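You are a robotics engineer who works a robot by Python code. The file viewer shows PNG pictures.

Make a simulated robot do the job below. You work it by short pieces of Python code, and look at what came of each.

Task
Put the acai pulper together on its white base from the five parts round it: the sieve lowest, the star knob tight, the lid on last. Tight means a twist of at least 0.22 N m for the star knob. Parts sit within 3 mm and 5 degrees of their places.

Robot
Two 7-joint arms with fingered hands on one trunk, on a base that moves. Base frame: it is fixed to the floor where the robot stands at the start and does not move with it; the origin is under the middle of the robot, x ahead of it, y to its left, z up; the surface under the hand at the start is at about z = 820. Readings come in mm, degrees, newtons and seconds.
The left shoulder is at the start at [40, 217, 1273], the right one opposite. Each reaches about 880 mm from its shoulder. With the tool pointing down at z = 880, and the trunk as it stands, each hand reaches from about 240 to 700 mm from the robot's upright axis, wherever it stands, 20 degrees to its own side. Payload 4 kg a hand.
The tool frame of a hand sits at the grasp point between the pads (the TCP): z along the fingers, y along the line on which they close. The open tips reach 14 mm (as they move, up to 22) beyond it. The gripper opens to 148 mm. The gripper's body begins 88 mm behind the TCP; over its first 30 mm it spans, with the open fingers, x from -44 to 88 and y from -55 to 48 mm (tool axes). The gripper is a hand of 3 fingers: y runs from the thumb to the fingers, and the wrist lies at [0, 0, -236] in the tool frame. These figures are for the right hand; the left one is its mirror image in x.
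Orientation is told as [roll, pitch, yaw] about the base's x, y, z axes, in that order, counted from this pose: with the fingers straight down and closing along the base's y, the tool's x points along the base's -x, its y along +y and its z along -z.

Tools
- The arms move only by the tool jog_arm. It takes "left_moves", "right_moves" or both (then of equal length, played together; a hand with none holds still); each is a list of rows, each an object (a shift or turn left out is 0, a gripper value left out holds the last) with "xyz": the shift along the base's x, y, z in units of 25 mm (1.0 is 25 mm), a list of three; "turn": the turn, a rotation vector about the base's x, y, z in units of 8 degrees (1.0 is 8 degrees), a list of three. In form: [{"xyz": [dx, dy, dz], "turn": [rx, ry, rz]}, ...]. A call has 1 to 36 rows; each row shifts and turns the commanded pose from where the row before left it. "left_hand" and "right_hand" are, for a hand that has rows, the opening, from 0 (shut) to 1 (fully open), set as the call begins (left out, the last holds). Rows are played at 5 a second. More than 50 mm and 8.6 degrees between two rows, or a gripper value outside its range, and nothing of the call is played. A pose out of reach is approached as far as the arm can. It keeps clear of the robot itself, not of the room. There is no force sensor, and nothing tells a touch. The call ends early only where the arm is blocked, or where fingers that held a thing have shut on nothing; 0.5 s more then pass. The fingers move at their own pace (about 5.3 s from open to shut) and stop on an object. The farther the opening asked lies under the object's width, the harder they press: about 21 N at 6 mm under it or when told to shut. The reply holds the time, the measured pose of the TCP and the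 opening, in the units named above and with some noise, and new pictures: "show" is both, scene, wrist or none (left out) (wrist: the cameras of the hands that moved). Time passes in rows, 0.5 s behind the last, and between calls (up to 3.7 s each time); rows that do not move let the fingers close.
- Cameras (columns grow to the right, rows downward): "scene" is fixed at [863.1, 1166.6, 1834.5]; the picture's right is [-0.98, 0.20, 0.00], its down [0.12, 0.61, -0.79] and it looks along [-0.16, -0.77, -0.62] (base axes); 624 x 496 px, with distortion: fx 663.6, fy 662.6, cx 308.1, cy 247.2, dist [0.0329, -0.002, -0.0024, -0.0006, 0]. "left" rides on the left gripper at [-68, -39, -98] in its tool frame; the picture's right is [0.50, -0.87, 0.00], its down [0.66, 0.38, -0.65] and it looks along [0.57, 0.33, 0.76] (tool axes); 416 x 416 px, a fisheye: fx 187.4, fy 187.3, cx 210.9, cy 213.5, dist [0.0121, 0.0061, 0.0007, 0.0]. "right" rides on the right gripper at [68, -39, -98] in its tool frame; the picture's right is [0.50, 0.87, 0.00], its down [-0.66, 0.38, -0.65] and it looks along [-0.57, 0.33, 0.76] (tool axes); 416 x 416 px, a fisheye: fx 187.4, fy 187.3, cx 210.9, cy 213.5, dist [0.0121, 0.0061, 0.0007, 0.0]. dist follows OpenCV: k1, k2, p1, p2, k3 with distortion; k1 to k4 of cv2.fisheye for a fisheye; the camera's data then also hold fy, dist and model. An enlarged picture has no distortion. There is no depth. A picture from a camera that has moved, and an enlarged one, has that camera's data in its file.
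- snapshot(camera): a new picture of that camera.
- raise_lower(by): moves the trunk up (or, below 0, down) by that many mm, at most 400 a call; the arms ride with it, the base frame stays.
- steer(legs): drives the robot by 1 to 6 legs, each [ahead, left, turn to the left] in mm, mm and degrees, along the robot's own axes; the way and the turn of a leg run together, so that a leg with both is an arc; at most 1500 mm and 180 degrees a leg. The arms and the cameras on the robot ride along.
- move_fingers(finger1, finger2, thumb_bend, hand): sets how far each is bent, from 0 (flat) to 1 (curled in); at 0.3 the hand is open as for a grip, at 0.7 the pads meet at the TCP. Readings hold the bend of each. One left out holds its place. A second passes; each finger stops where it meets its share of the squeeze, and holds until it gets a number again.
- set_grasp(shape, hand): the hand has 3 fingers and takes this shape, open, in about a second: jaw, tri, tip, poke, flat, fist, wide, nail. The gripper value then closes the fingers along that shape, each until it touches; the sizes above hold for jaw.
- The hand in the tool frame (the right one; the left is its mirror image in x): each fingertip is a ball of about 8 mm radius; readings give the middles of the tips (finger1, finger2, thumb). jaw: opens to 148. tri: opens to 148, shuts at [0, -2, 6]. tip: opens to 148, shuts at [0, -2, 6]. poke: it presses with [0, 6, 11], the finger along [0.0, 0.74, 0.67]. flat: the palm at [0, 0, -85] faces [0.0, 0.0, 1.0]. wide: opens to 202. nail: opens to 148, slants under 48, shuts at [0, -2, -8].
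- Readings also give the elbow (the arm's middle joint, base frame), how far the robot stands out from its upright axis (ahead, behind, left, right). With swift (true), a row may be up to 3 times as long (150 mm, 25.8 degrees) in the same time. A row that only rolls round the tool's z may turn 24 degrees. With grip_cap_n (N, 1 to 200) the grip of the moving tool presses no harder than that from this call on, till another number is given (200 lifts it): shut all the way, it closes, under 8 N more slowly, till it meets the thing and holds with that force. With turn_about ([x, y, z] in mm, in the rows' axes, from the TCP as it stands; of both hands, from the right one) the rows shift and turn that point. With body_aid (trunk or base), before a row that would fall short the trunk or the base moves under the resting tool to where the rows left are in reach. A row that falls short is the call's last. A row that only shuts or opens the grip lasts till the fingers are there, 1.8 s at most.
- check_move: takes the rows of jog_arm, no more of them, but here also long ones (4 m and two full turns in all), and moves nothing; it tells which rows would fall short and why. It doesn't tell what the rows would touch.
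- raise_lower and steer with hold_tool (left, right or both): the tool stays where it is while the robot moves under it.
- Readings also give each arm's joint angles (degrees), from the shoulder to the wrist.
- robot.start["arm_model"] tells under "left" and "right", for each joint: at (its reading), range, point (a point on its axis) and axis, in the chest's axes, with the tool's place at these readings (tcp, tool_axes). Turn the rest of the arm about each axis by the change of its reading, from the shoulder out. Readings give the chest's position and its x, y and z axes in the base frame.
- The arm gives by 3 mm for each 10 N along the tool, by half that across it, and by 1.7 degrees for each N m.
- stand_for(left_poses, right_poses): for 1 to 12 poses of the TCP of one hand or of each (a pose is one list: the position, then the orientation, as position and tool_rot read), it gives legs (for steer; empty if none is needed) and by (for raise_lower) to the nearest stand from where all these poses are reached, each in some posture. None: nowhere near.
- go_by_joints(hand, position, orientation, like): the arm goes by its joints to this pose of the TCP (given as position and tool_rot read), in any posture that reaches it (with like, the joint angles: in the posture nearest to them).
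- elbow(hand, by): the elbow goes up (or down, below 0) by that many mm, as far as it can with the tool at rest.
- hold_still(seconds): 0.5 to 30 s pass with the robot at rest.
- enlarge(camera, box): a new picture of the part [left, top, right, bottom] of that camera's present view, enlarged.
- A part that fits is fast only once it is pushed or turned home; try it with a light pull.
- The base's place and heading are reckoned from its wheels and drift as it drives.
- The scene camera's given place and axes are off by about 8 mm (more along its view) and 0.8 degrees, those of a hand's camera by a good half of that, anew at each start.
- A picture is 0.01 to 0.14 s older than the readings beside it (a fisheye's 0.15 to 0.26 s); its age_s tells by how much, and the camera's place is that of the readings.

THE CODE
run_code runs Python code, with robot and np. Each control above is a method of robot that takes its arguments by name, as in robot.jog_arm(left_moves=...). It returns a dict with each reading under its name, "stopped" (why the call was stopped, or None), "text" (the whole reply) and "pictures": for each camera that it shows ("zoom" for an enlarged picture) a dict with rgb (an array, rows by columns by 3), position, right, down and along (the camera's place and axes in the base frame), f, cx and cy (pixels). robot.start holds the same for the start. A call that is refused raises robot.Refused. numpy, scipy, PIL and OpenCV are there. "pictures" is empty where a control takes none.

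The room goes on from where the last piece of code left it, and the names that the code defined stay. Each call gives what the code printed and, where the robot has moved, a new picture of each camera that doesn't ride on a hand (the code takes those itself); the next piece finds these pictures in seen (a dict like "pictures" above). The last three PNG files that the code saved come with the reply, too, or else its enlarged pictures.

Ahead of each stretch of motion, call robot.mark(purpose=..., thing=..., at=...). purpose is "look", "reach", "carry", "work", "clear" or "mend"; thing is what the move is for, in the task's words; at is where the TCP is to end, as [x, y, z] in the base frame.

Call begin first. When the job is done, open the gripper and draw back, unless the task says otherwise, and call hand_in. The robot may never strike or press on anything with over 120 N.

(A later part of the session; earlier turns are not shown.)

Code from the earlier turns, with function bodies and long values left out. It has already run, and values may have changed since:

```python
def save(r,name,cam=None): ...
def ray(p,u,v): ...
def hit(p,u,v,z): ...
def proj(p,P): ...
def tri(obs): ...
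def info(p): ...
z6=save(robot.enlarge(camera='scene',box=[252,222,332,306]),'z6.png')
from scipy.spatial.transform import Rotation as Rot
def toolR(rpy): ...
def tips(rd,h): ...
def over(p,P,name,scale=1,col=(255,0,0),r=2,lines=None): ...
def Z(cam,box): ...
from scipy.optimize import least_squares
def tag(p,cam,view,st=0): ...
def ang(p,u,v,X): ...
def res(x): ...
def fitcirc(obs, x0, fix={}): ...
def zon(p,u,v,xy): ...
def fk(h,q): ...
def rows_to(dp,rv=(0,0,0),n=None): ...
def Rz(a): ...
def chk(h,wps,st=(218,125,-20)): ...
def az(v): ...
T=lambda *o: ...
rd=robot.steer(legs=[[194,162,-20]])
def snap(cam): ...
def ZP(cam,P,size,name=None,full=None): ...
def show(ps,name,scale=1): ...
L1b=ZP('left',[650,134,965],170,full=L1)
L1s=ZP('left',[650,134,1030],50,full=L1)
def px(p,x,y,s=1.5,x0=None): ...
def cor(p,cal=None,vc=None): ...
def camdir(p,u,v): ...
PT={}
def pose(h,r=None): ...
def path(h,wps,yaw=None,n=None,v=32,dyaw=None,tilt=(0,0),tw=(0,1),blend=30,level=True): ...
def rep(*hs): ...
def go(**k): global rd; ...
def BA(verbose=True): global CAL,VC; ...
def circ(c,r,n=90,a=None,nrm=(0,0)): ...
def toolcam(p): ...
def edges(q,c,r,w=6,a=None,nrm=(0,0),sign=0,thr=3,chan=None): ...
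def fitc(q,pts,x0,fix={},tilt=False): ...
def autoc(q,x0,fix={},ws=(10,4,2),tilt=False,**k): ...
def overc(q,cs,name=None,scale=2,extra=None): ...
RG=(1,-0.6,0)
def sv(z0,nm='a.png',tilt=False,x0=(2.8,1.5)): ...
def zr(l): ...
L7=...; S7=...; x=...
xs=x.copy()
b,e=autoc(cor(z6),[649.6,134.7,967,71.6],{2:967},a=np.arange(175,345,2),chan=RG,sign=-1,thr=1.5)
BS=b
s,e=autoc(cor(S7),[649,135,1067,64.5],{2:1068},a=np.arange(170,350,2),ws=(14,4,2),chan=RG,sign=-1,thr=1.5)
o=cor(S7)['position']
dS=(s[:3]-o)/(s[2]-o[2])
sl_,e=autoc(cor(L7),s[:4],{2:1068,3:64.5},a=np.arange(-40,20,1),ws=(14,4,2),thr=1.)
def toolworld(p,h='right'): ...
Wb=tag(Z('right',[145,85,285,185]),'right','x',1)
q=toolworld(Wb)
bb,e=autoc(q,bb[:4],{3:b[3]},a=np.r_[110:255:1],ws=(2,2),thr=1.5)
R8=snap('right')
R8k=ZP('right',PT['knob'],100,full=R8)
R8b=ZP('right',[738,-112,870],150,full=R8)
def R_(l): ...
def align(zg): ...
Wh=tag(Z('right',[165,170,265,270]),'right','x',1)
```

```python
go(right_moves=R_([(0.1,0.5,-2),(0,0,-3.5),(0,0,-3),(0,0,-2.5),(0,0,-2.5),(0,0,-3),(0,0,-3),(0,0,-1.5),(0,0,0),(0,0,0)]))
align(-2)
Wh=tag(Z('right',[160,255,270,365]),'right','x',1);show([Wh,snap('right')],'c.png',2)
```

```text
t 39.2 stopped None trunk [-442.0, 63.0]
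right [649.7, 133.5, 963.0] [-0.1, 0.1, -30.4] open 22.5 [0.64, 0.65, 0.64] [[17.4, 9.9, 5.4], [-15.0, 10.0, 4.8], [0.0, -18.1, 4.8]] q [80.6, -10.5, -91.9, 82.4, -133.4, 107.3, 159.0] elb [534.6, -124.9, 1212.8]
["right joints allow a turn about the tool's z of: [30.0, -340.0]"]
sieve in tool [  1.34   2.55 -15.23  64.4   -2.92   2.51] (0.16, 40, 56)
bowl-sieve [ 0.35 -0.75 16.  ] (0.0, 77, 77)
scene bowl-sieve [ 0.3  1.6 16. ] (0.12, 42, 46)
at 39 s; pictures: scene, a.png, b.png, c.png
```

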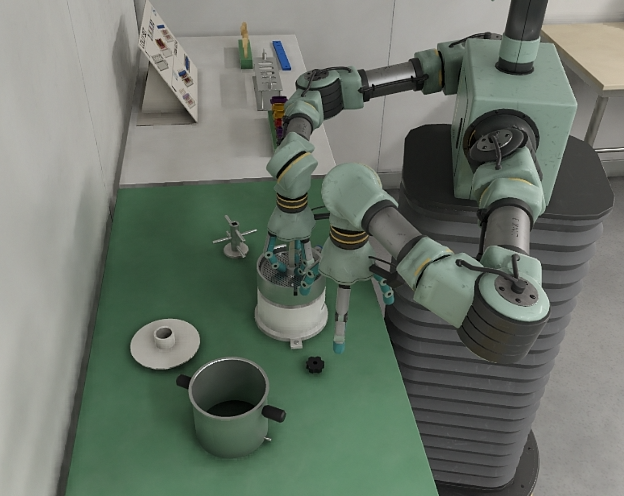

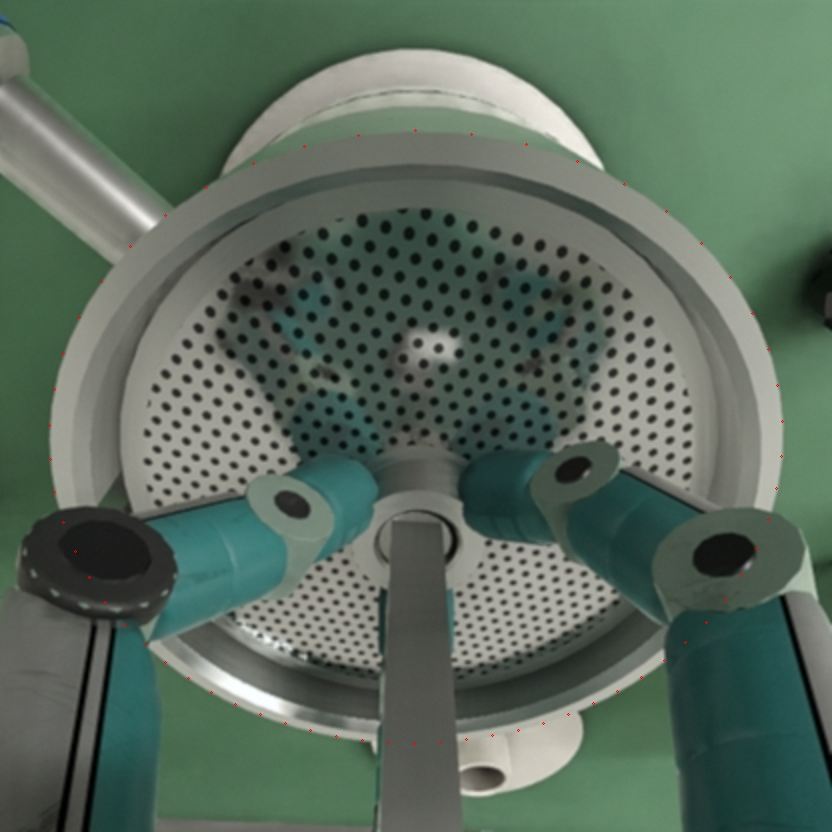

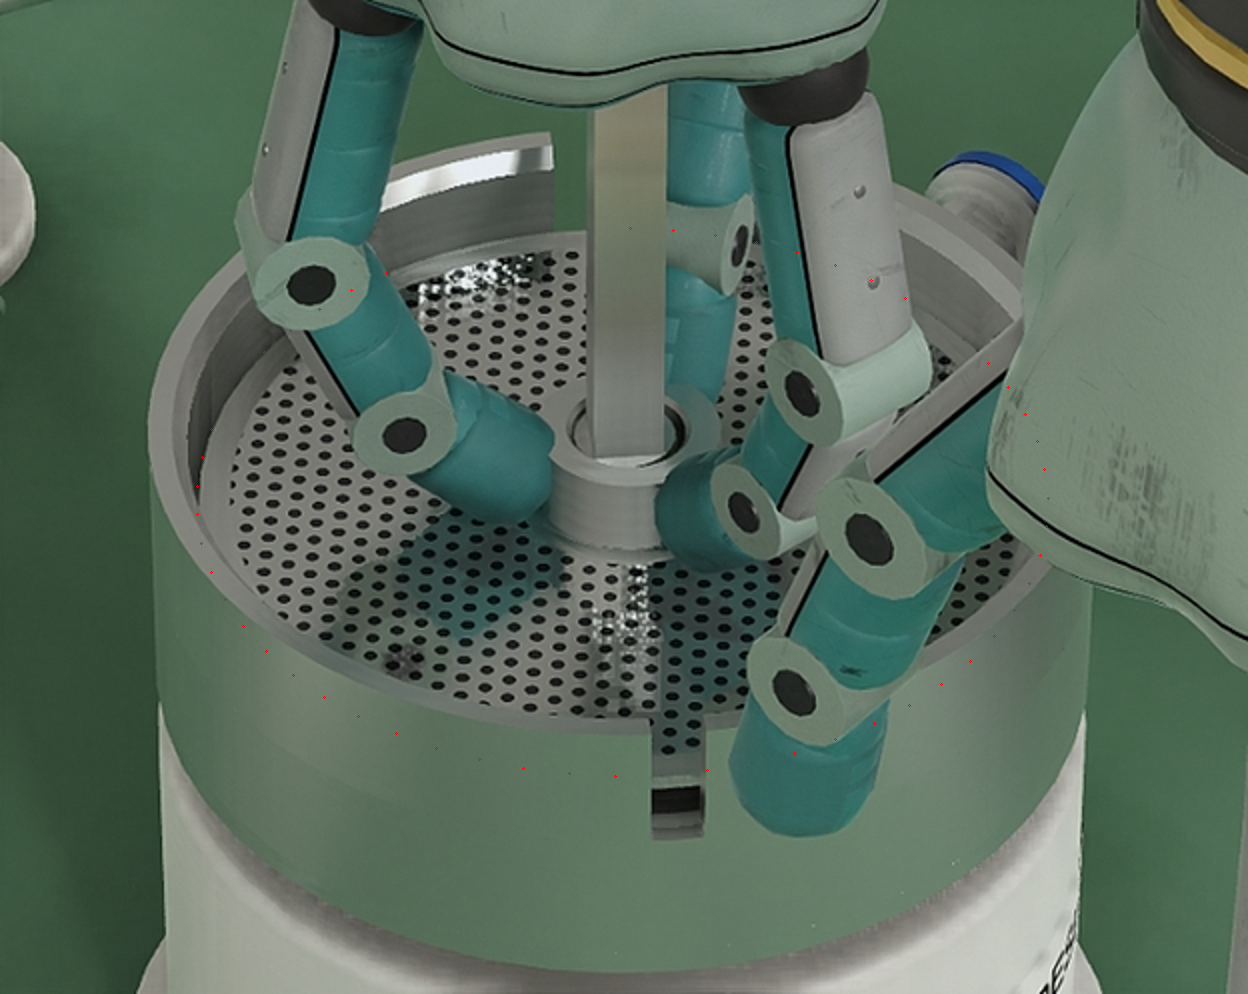

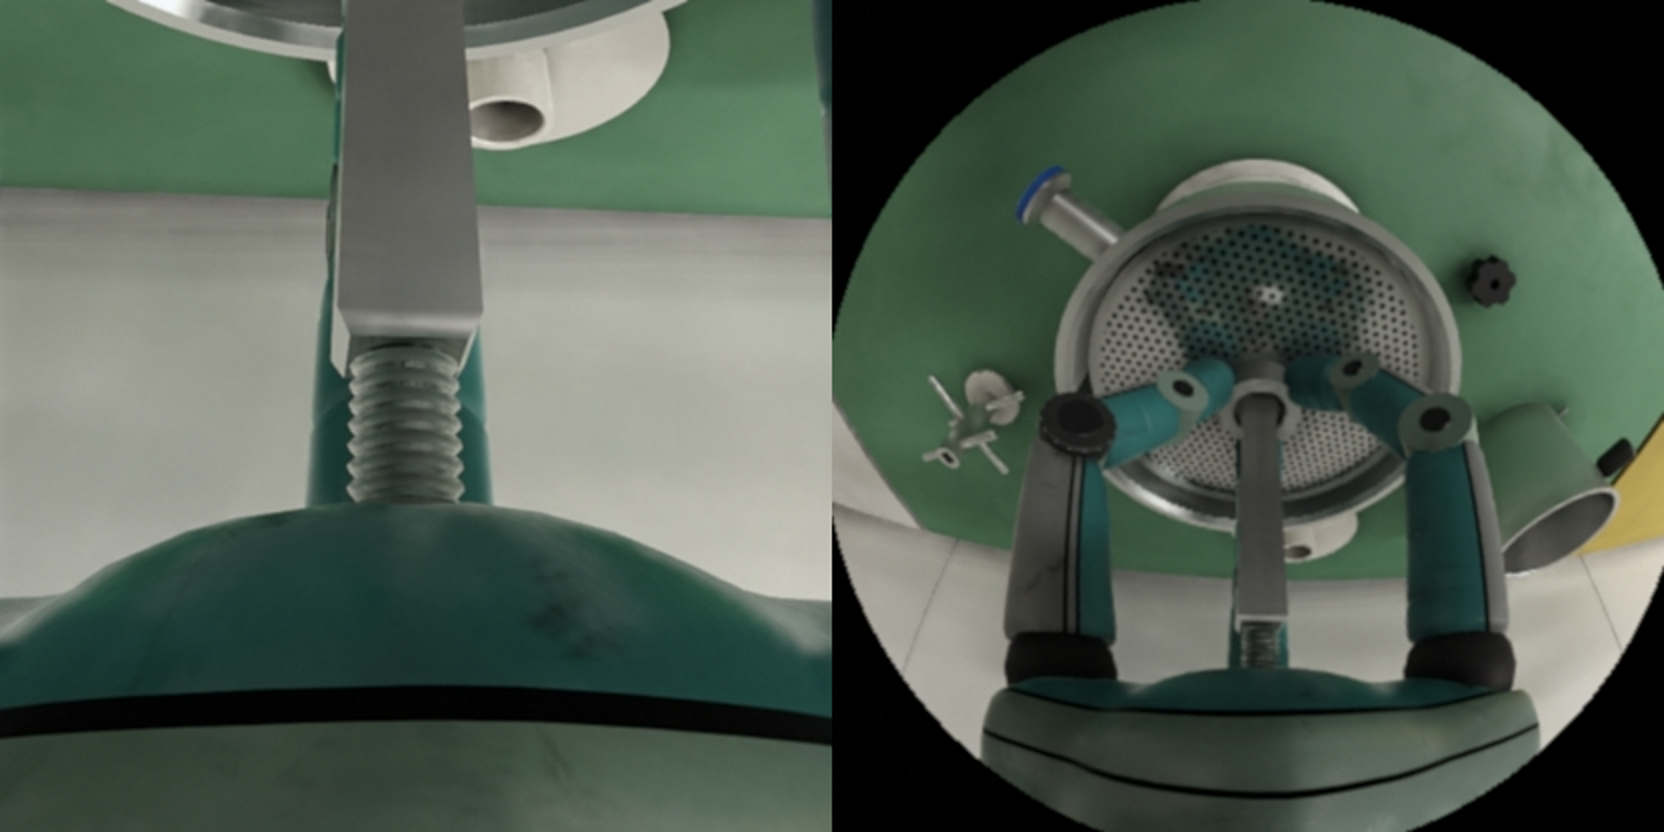

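```python
Wsh=Wh;rdsh=rd
robot.mark(purpose='clear',thing='sieve',at=[650,133,1085])
go(right_moves=[{}]*3,right_hand=0.3)
S8=ZP('scene',[650,134,975],150);show([S8],'b.png',2)
Wh=tag(Z('right',[115,85,310,280]),'right','x',1);show([Wh],'a.png',2)
```

```text
t 40.8 stopped None trunk [-442.0, 63.0]
right [650.1, 133.5, 962.6] [-0.1, 0.1, -30.4] open 44.9 [0.59, 0.58, 0.58] [[24.9, 14.0, 6.4], [-26.0, 15.1, 6.3], [0.1, -29.4, 6.0]] q [80.6, -10.5, -92.0, 82.2, -133.4, 107.3, 158.9] elb [534.6, -124.9, 1212.8]
["right joints allow a turn about the tool's z of: [30.0, -340.0]"]
at 41 s; pictures: scene, b.png, a.png
```

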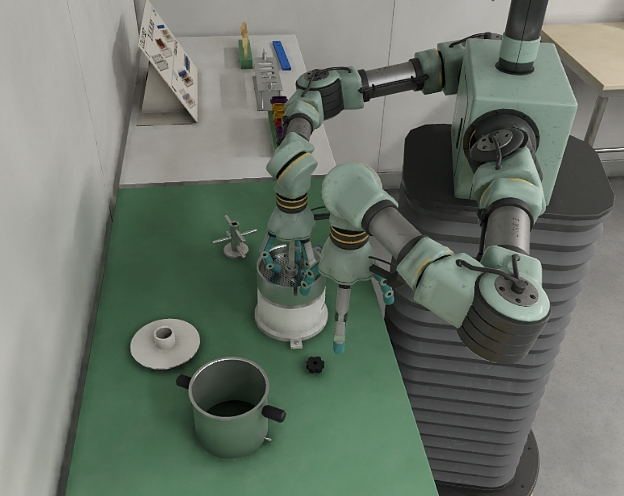

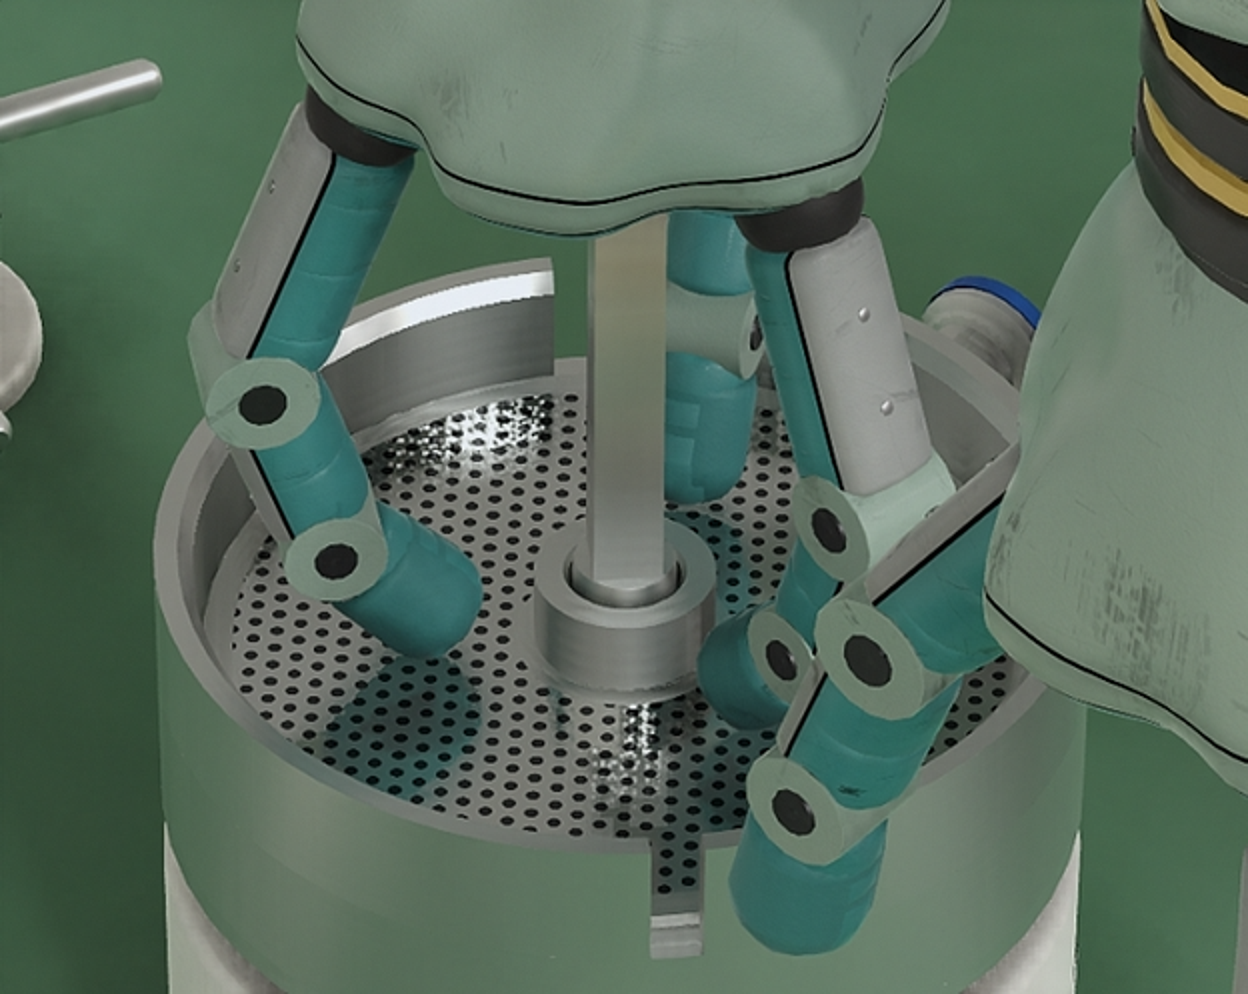

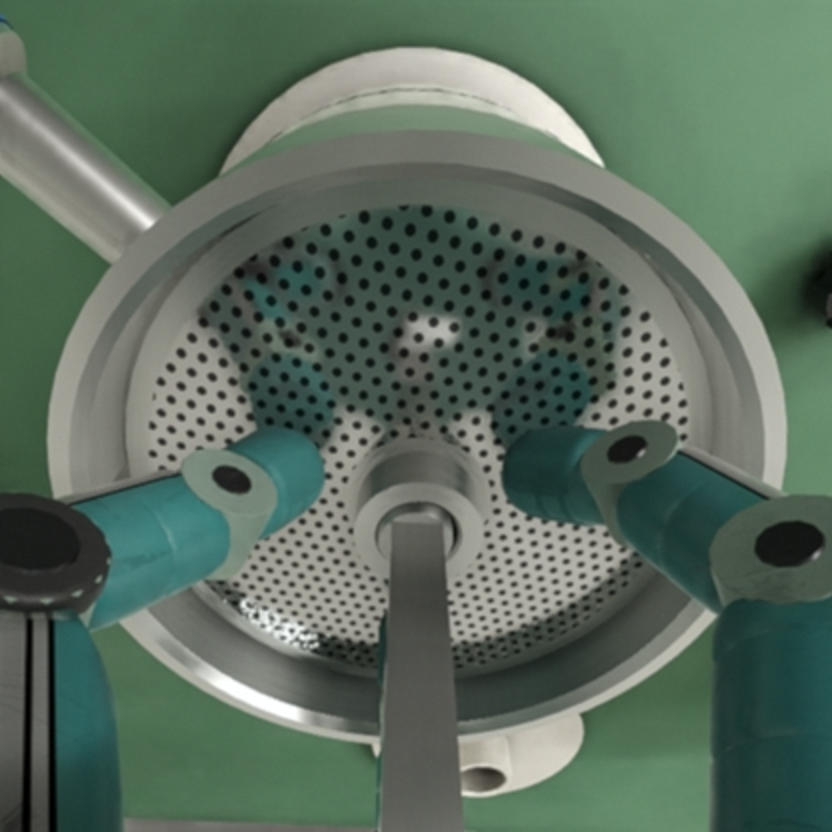

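```python
c=[hit(cor(L1s),*px(L1s,*uv)[1:],1036.5) for uv in [(988,287),(899,374),(955,463)]];print('shaft sq',az(c[0]-c[1]),az(c[2]-c[1]),np.linalg.norm(c[0]-c[1]),np.linalg.norm(c[2]-c[1]))
print(hit(cor(R8b),*px(R8b,930,409)[1:],903.4))
p=pose('right')[0]
rm=path('right',[[p[0],p[1],1110],[738.5,-115,1060],[738.5,-115,925]],yaw=-14.7,n=22,blend=40,tw=(0.25,0.9))+[{}]
t=robot.check_move(right_moves=rm)['text'];print(t)
if 'short' not in t:
    robot.mark(purpose='reach',thing='beater',at=[738.5,-115,883.5])
    go(right_moves=rm,right_hand=0.35)
    Wb=tag(Z('right',[130,85,295,250]),'right','x',1);show([Wb],'a.png',2)
    S9=ZP('scene',[738,-112,890],150);show([S9],'b.png',2)
```

```text
shaft sq -97.69898180004367 175.13918705033979 10.65580078242901 10.948278440004707
[ 741.31 -113.83  903.4 ]
every row is in reach
right fingertips at the last pose, as now bent (base frame): [[716.0, -95.0, 920.0], [767.0, -108.0, 920.0], [730.0, -145.0, 920.0]]
t 45.7 stopped None trunk [-442.0, 63.0]
right [736.4, -115.3, 926.0] [-0.2, 0.3, -14.6] open 53.4 [0.56, 0.56, 0.56] [[30.3, 16.8, 6.0], [-29.8, 17.3, 5.9], [-0.1, -34.8, 6.1]] q [81.4, 11.2, -95.4, 68.0, -124.6, 96.3, 112.9] elb [496.9, -255.8, 1216.5]
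["right joints allow a turn about the tool's z of: [80.0, -290.0]"]
at 46 s; pictures: scene, a.png, b.png
```

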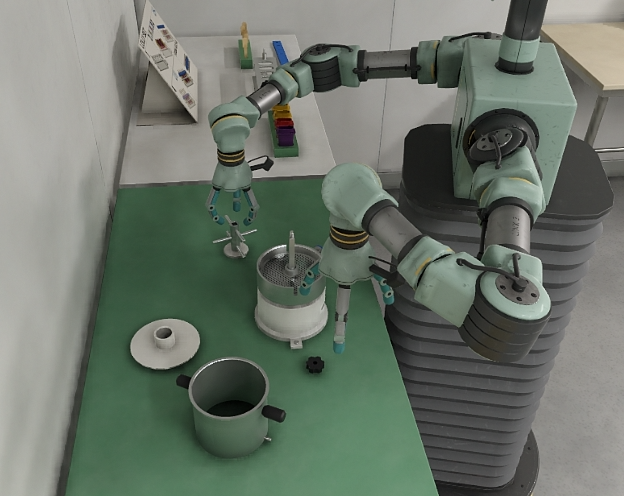

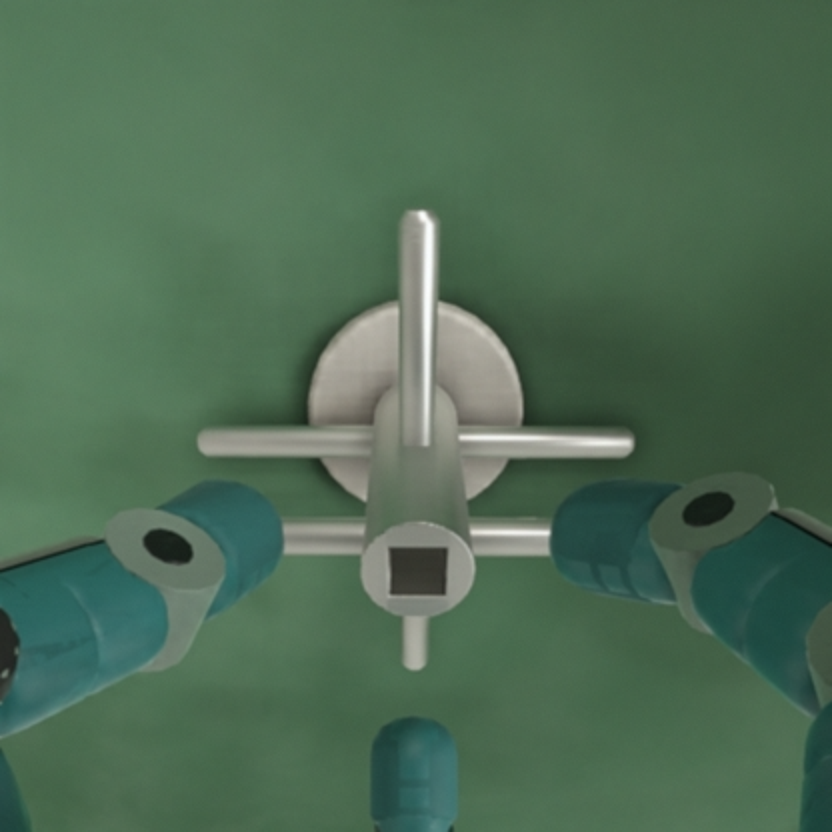

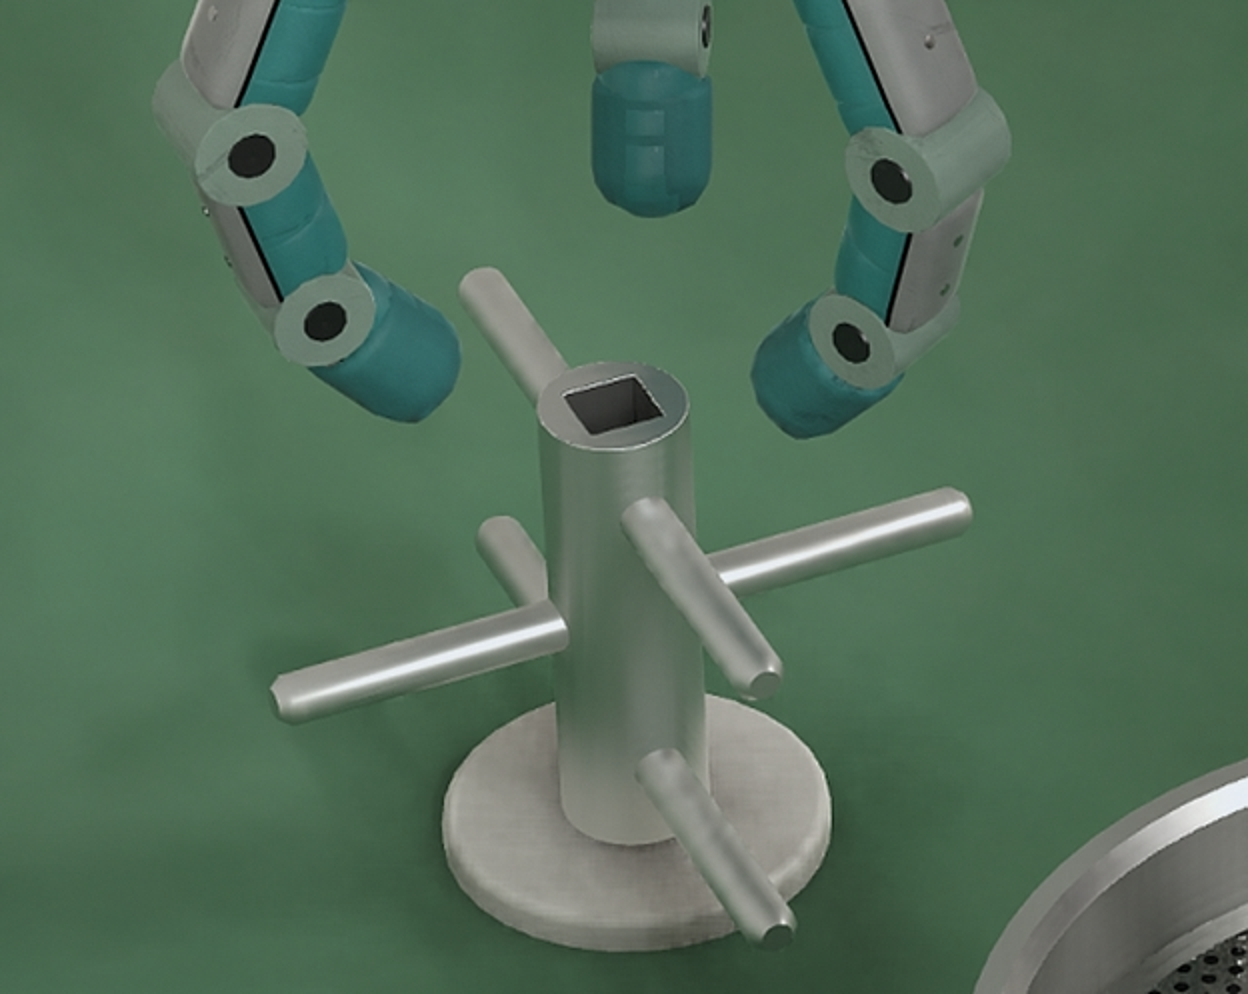

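```python
def rigid(obs,x0,fix={}):
    # obs: (camera, u, v, model point); x = position, tilt x, tilt y, yaw
    keys=[i for i in range(6) if i not in fix];x0=np.array(x0,float)
    def full(y):
        x=x0.copy();x[keys]=y
        for k in fix:x[k]=fix[k]
        return x
    def f(y):
        x=full(y);return np.concatenate([proj(q,xf(x,m))[0]-[u,v] for q,u,v,m in obs])
    s=least_squares(f,x0[keys]);return full(s.x),np.round(s.fun,1)
def xf(x,m): return Rot.from_rotvec(np.radians([x[3],x[4],0])).apply(np.atleast_2d(m)@Rz(x[5]).T)+x[:3]
def h2(u,v): return (u+.5)/2-.5,(v+.5)/2-.5
Wb=tag(Z('right',[130,85,295,250]),'right','x',1);q=cor(toolcam(Wb))
ob=[(q,*h2(197,442),(0,-56.6,-60.5)),(q,*h2(635,442),(0,56.6,-60.5)),(q,*h2(389,547),(-5.8,-5.8,0)),(q,*h2(448,548),(-5.8,5.8,0)),(q,*h2(389,595),(5.8,-5.8,0)),(q,*h2(447,596),(5.8,5.8,0)),(q,*h2(419,210),(-56.4,0,-37.1))]
xb,r=rigid(ob,[2,2,-22,0,0,30],{3:0.3,4:-0.4});print(xb,r)
c1,e=autoc(q,[*xb[:3],11.43],{3:11.43},a=np.r_[-60:120:3],ws=(4,2),chan=RG,sign=-1,thr=1.5);print(c1,e)
c2,e=autoc(q,[*xf(xb,(0,0,-78))[0],30],{2:xb[2]-78},a=np.r_[70:195:3,225:350:3],ws=(4,2),chan=RG,sign=-1,thr=1.5);print(c2,e)
overc(q,[c1,c2],'a.png')
```

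```text
[  3.4    3.77 -23.4    0.3   -0.4   30.07] [ 0.9  0.6 -0.8  0.6 -0.3 -0.   0.2 -0.5  0.2  0.6 -0.3  0.1  0.  -1. ]
[  4.4    4.14 -24.84  11.43   0.     0.  ] (0.01, 52, 53)
[   4.02    4.03 -101.4    30.11    0.      0.  ] (0.17, 56, 74)
at 46 s; pictures: a.png
```

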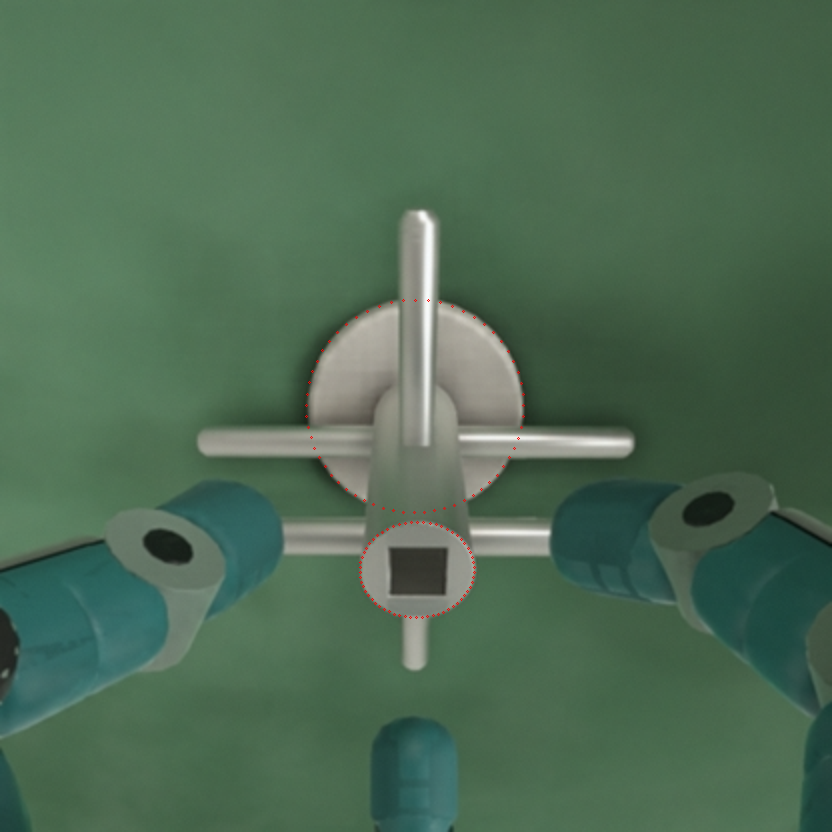

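```python
p=pose('right')[0]
go(right_moves=path('right',[p+[2.1,1.4,-16],p+[2.1,1.4,-43]],n=7,blend=8,tilt=(-0.1,0.1))+[{}])
Wb=tag(Z('right',[130,115,295,280]),'right','x',1)
go(right_moves=[{}]*4,right_hand=0)
Wb2=tag(Z('right',[130,115,295,280]),'right','x',1);show([Wb,Wb2],'a.png',2)
S10=ZP('scene',[738,-112,890],150);show([S10],'b.png',2)
```

```text
t 47.5 stopped None trunk [-442.0, 63.0]
right [738.7, -115.3, 882.2] [0.3, -0.1, -14.6] open 53.4 [0.56, 0.56, 0.56] [[30.3, 16.8, 6.0], [-29.8, 17.3, 5.9], [-0.1, -34.8, 6.1]] q [76.9, 9.8, -95.5, 63.9, -125.8, 91.8, 112.9] elb [495.0, -248.9, 1189.2]
["right joints allow a turn about the tool's z of: [80.0, -290.0]"]
t 50.3 stopped None trunk [-442.0, 63.0]
right [738.7, -115.2, 881.7] [0.3, -0.1, -14.6] open 20.1 [0.67, 0.66, 0.64] [[13.1, 8.1, 5.0], [-14.1, 8.2, 5.3], [0.6, -18.5, 5.0]] q [76.8, 9.8, -95.5, 64.0, -125.8, 91.8, 112.9] elb [495.0, -248.9, 1189.2]
["right joints allow a turn about the tool's z of: [80.0, -290.0]"]
at 50 s; pictures: scene, a.png, b.png
```

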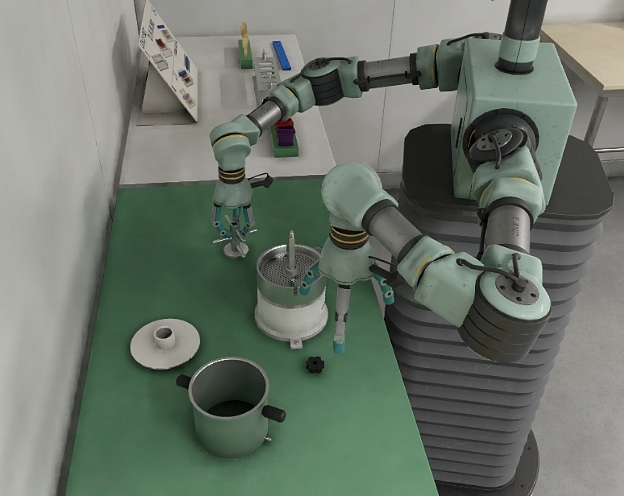

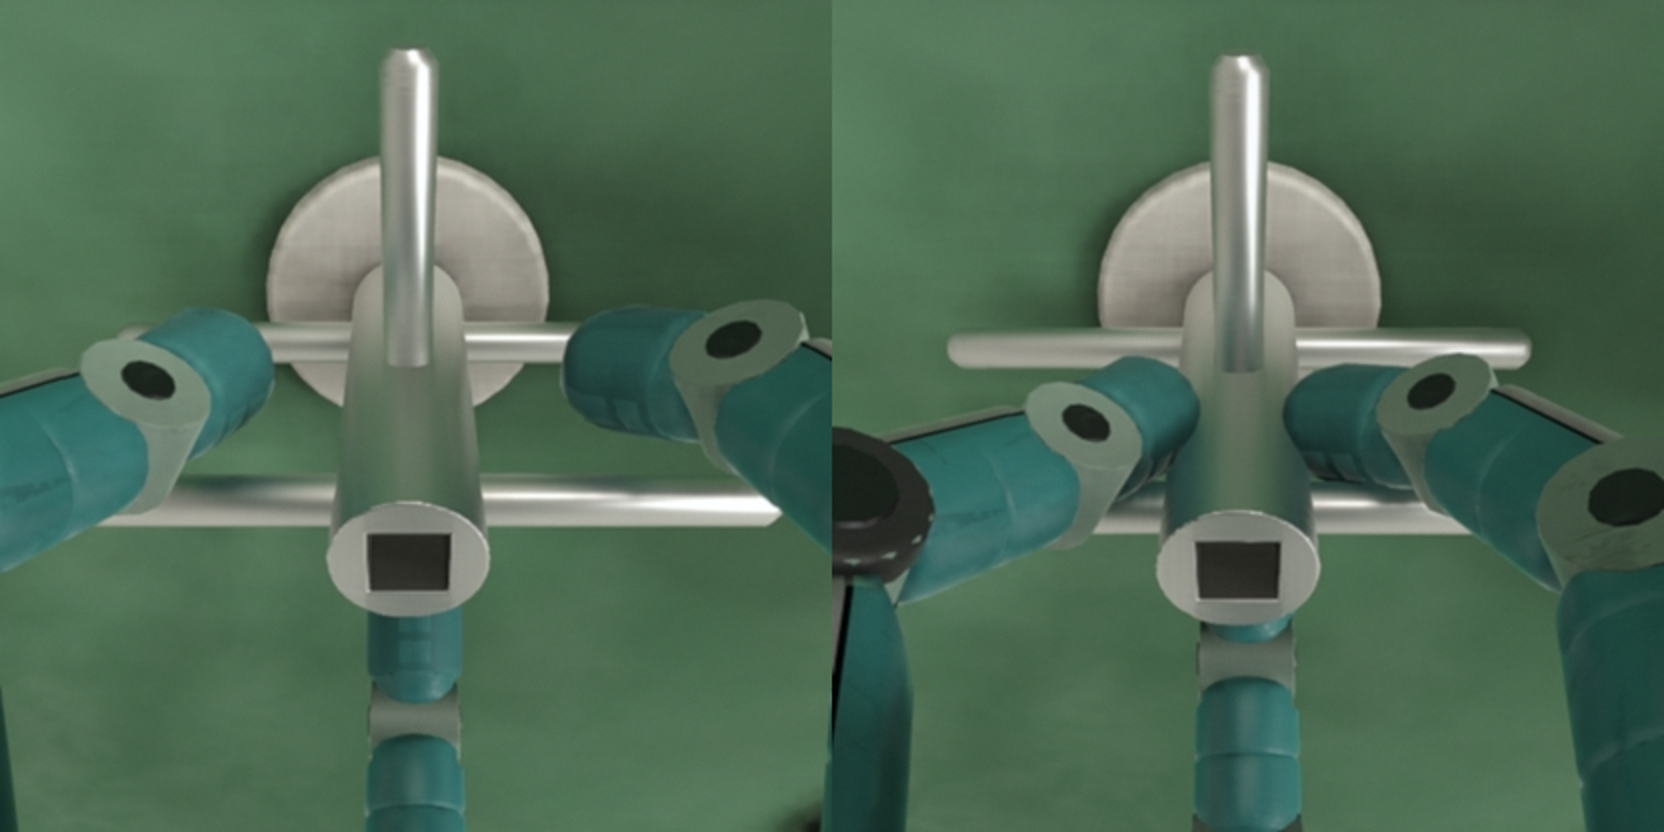

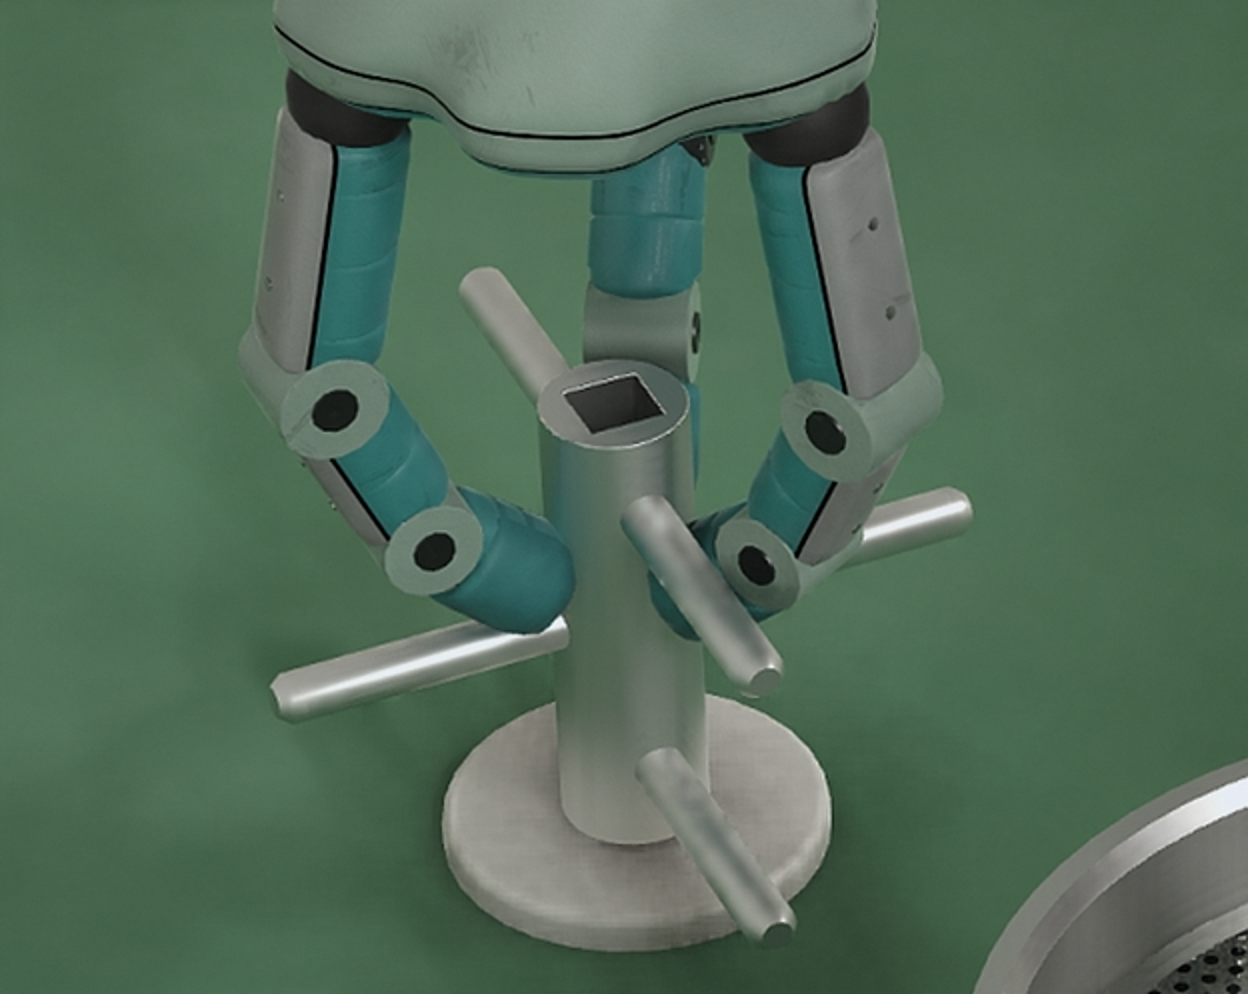

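```python
robot.mark(purpose='carry',thing='beater',at=[649.7,134,1119])
go(right_moves=zr([2,5,8,8,4,0]))
Wb3=tag(Z('right',[130,115,295,280]),'right','x',1);show([Wb2,Wb3],'a.png',2)
```

```text
t 51.9 stopped None trunk [-442.0, 63.0]
right [739.9, -115.9, 910.4] [0.3, 0.0, -14.7] open 20.2 [0.67, 0.66, 0.64] [[13.1, 8.1, 5.0], [-13.3, 7.8, 5.8], [-0.4, -16.2, 5.2]] q [79.5, 10.6, -95.3, 66.1, -125.0, 94.2, 112.8] elb [497.7, -251.5, 1202.8]
["right joints allow a turn about the tool's z of: [80.0, -290.0]"]
at 52 s; pictures: scene, a.png
```

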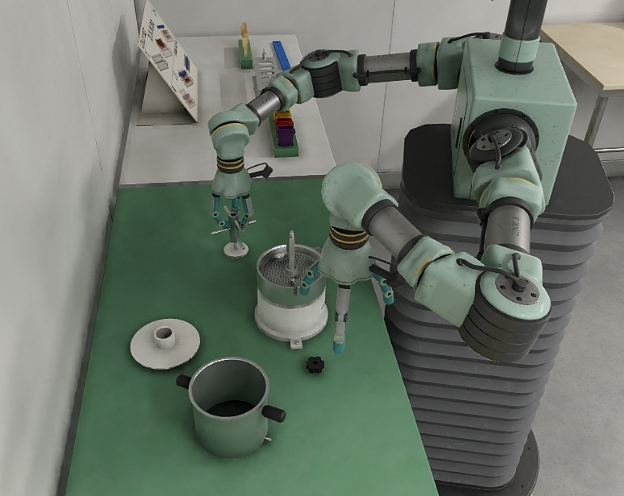

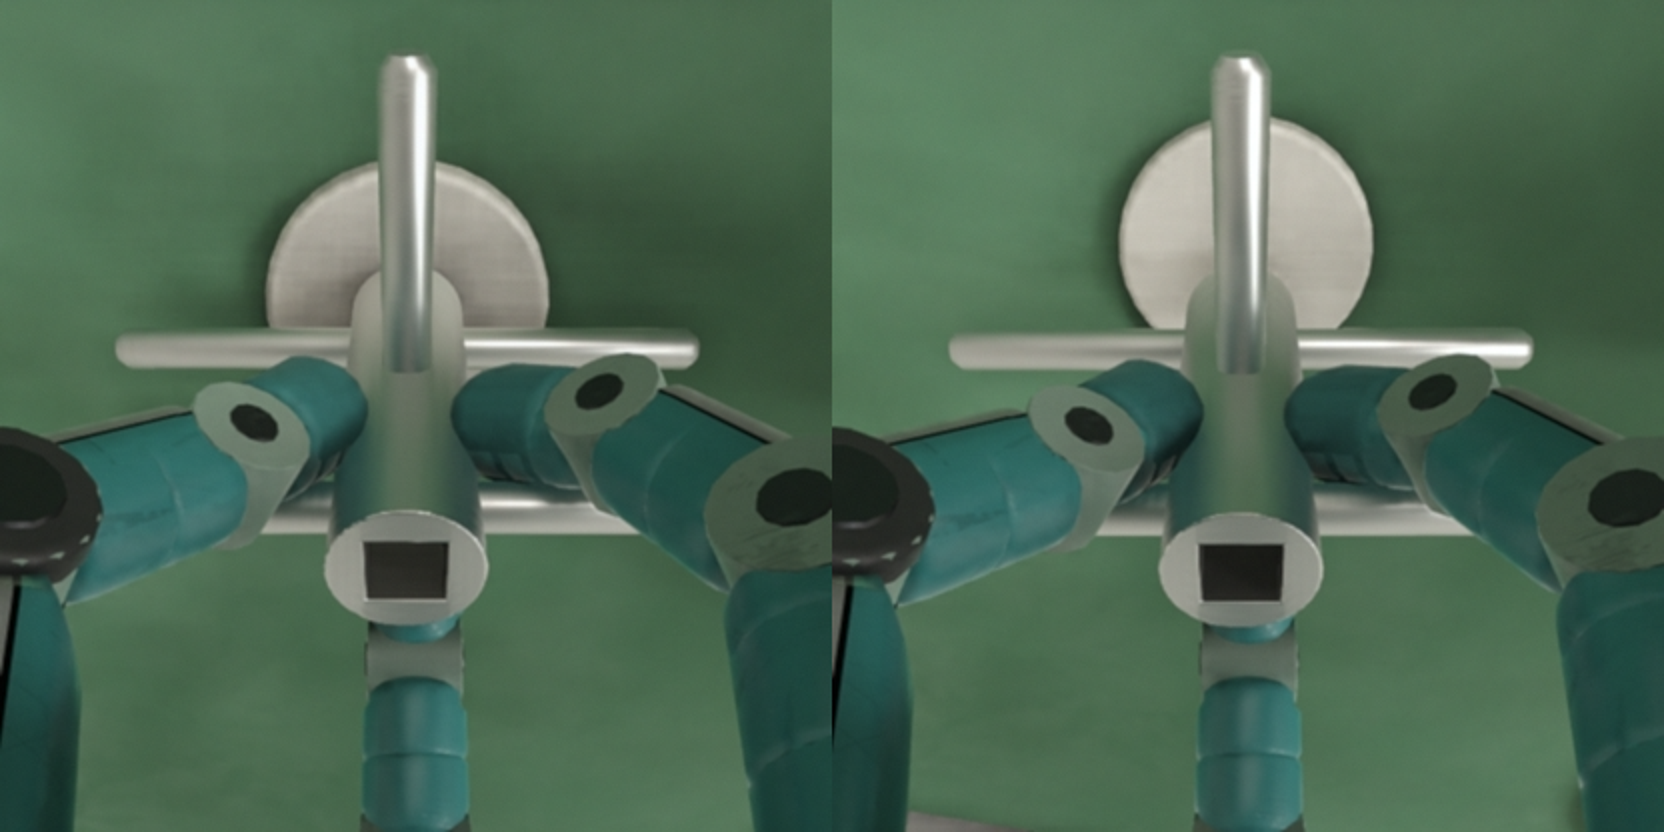

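```python
S11=ZP('scene',[738,-112,880],150);show([S11],'b.png',2)
```

```text
at 52 s; pictures: b.png
```

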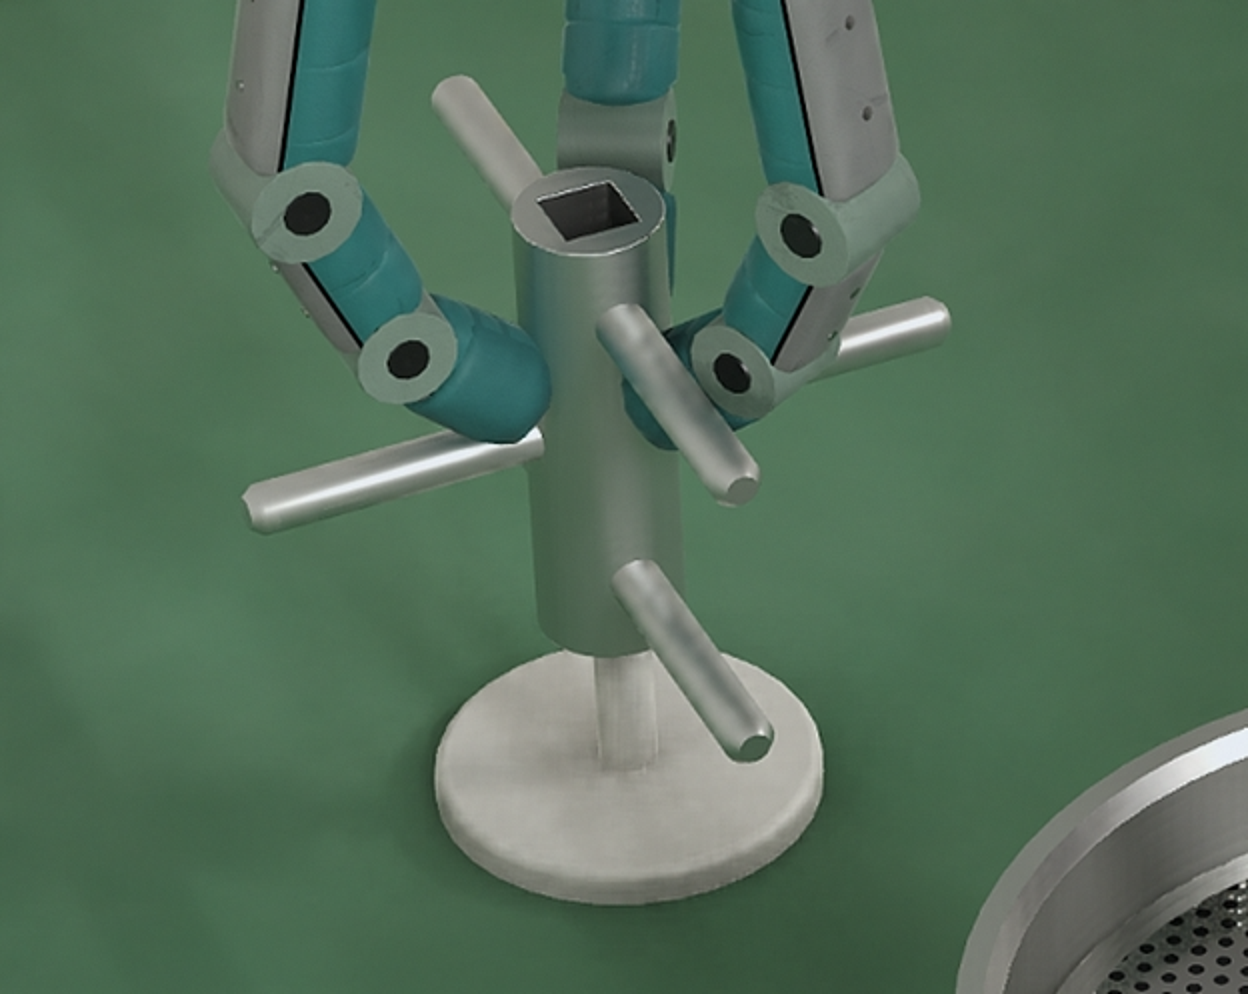

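```python
p=pose('right')[0]
rm=path('right',[[p[0],p[1],1030],[680,50,1128],[649.7,134,1112]],yaw=-35.1,n=26,blend=55,tw=(0.25,0.95),tilt=(0.3,0.0))+[{}]
t=robot.check_move(right_moves=rm)['text'];print(t)
if 'short' not in t:
    go(right_moves=rm)
    Wb4=tag(Z('right',[115,85,310,280]),'right','x',1);show([Wb4],'a.png',2)
    S12=ZP('scene',[650,134,1080],130);show([S12],'b.png',2)
    L12=ZP('left',[650,134,1060],90);show([L12],'c.png',2)
```

```text
every row is in reach
right fingertips at the last pose, as now bent (base frame): [[643.0, 149.0, 1106.0], [665.0, 134.0, 1106.0], [640.0, 121.0, 1106.0]]
t 57.3 stopped None trunk [-442.0, 63.0]
right [650.3, 135.9, 1110.0] [0.3, 0.0, -34.8] open 20.2 [0.67, 0.66, 0.64] [[13.1, 8.1, 5.0], [-14.6, 8.2, 5.0], [-0.4, -16.2, 5.2]] q [96.9, -10.7, -83.2, 82.4, -124.1, 118.0, 158.7] elb [536.5, -124.2, 1318.7]
["right joints allow a turn about the tool's z of: [30.0, -330.0]"]
at 57 s; pictures: scene, a.png, b.png, c.png
```

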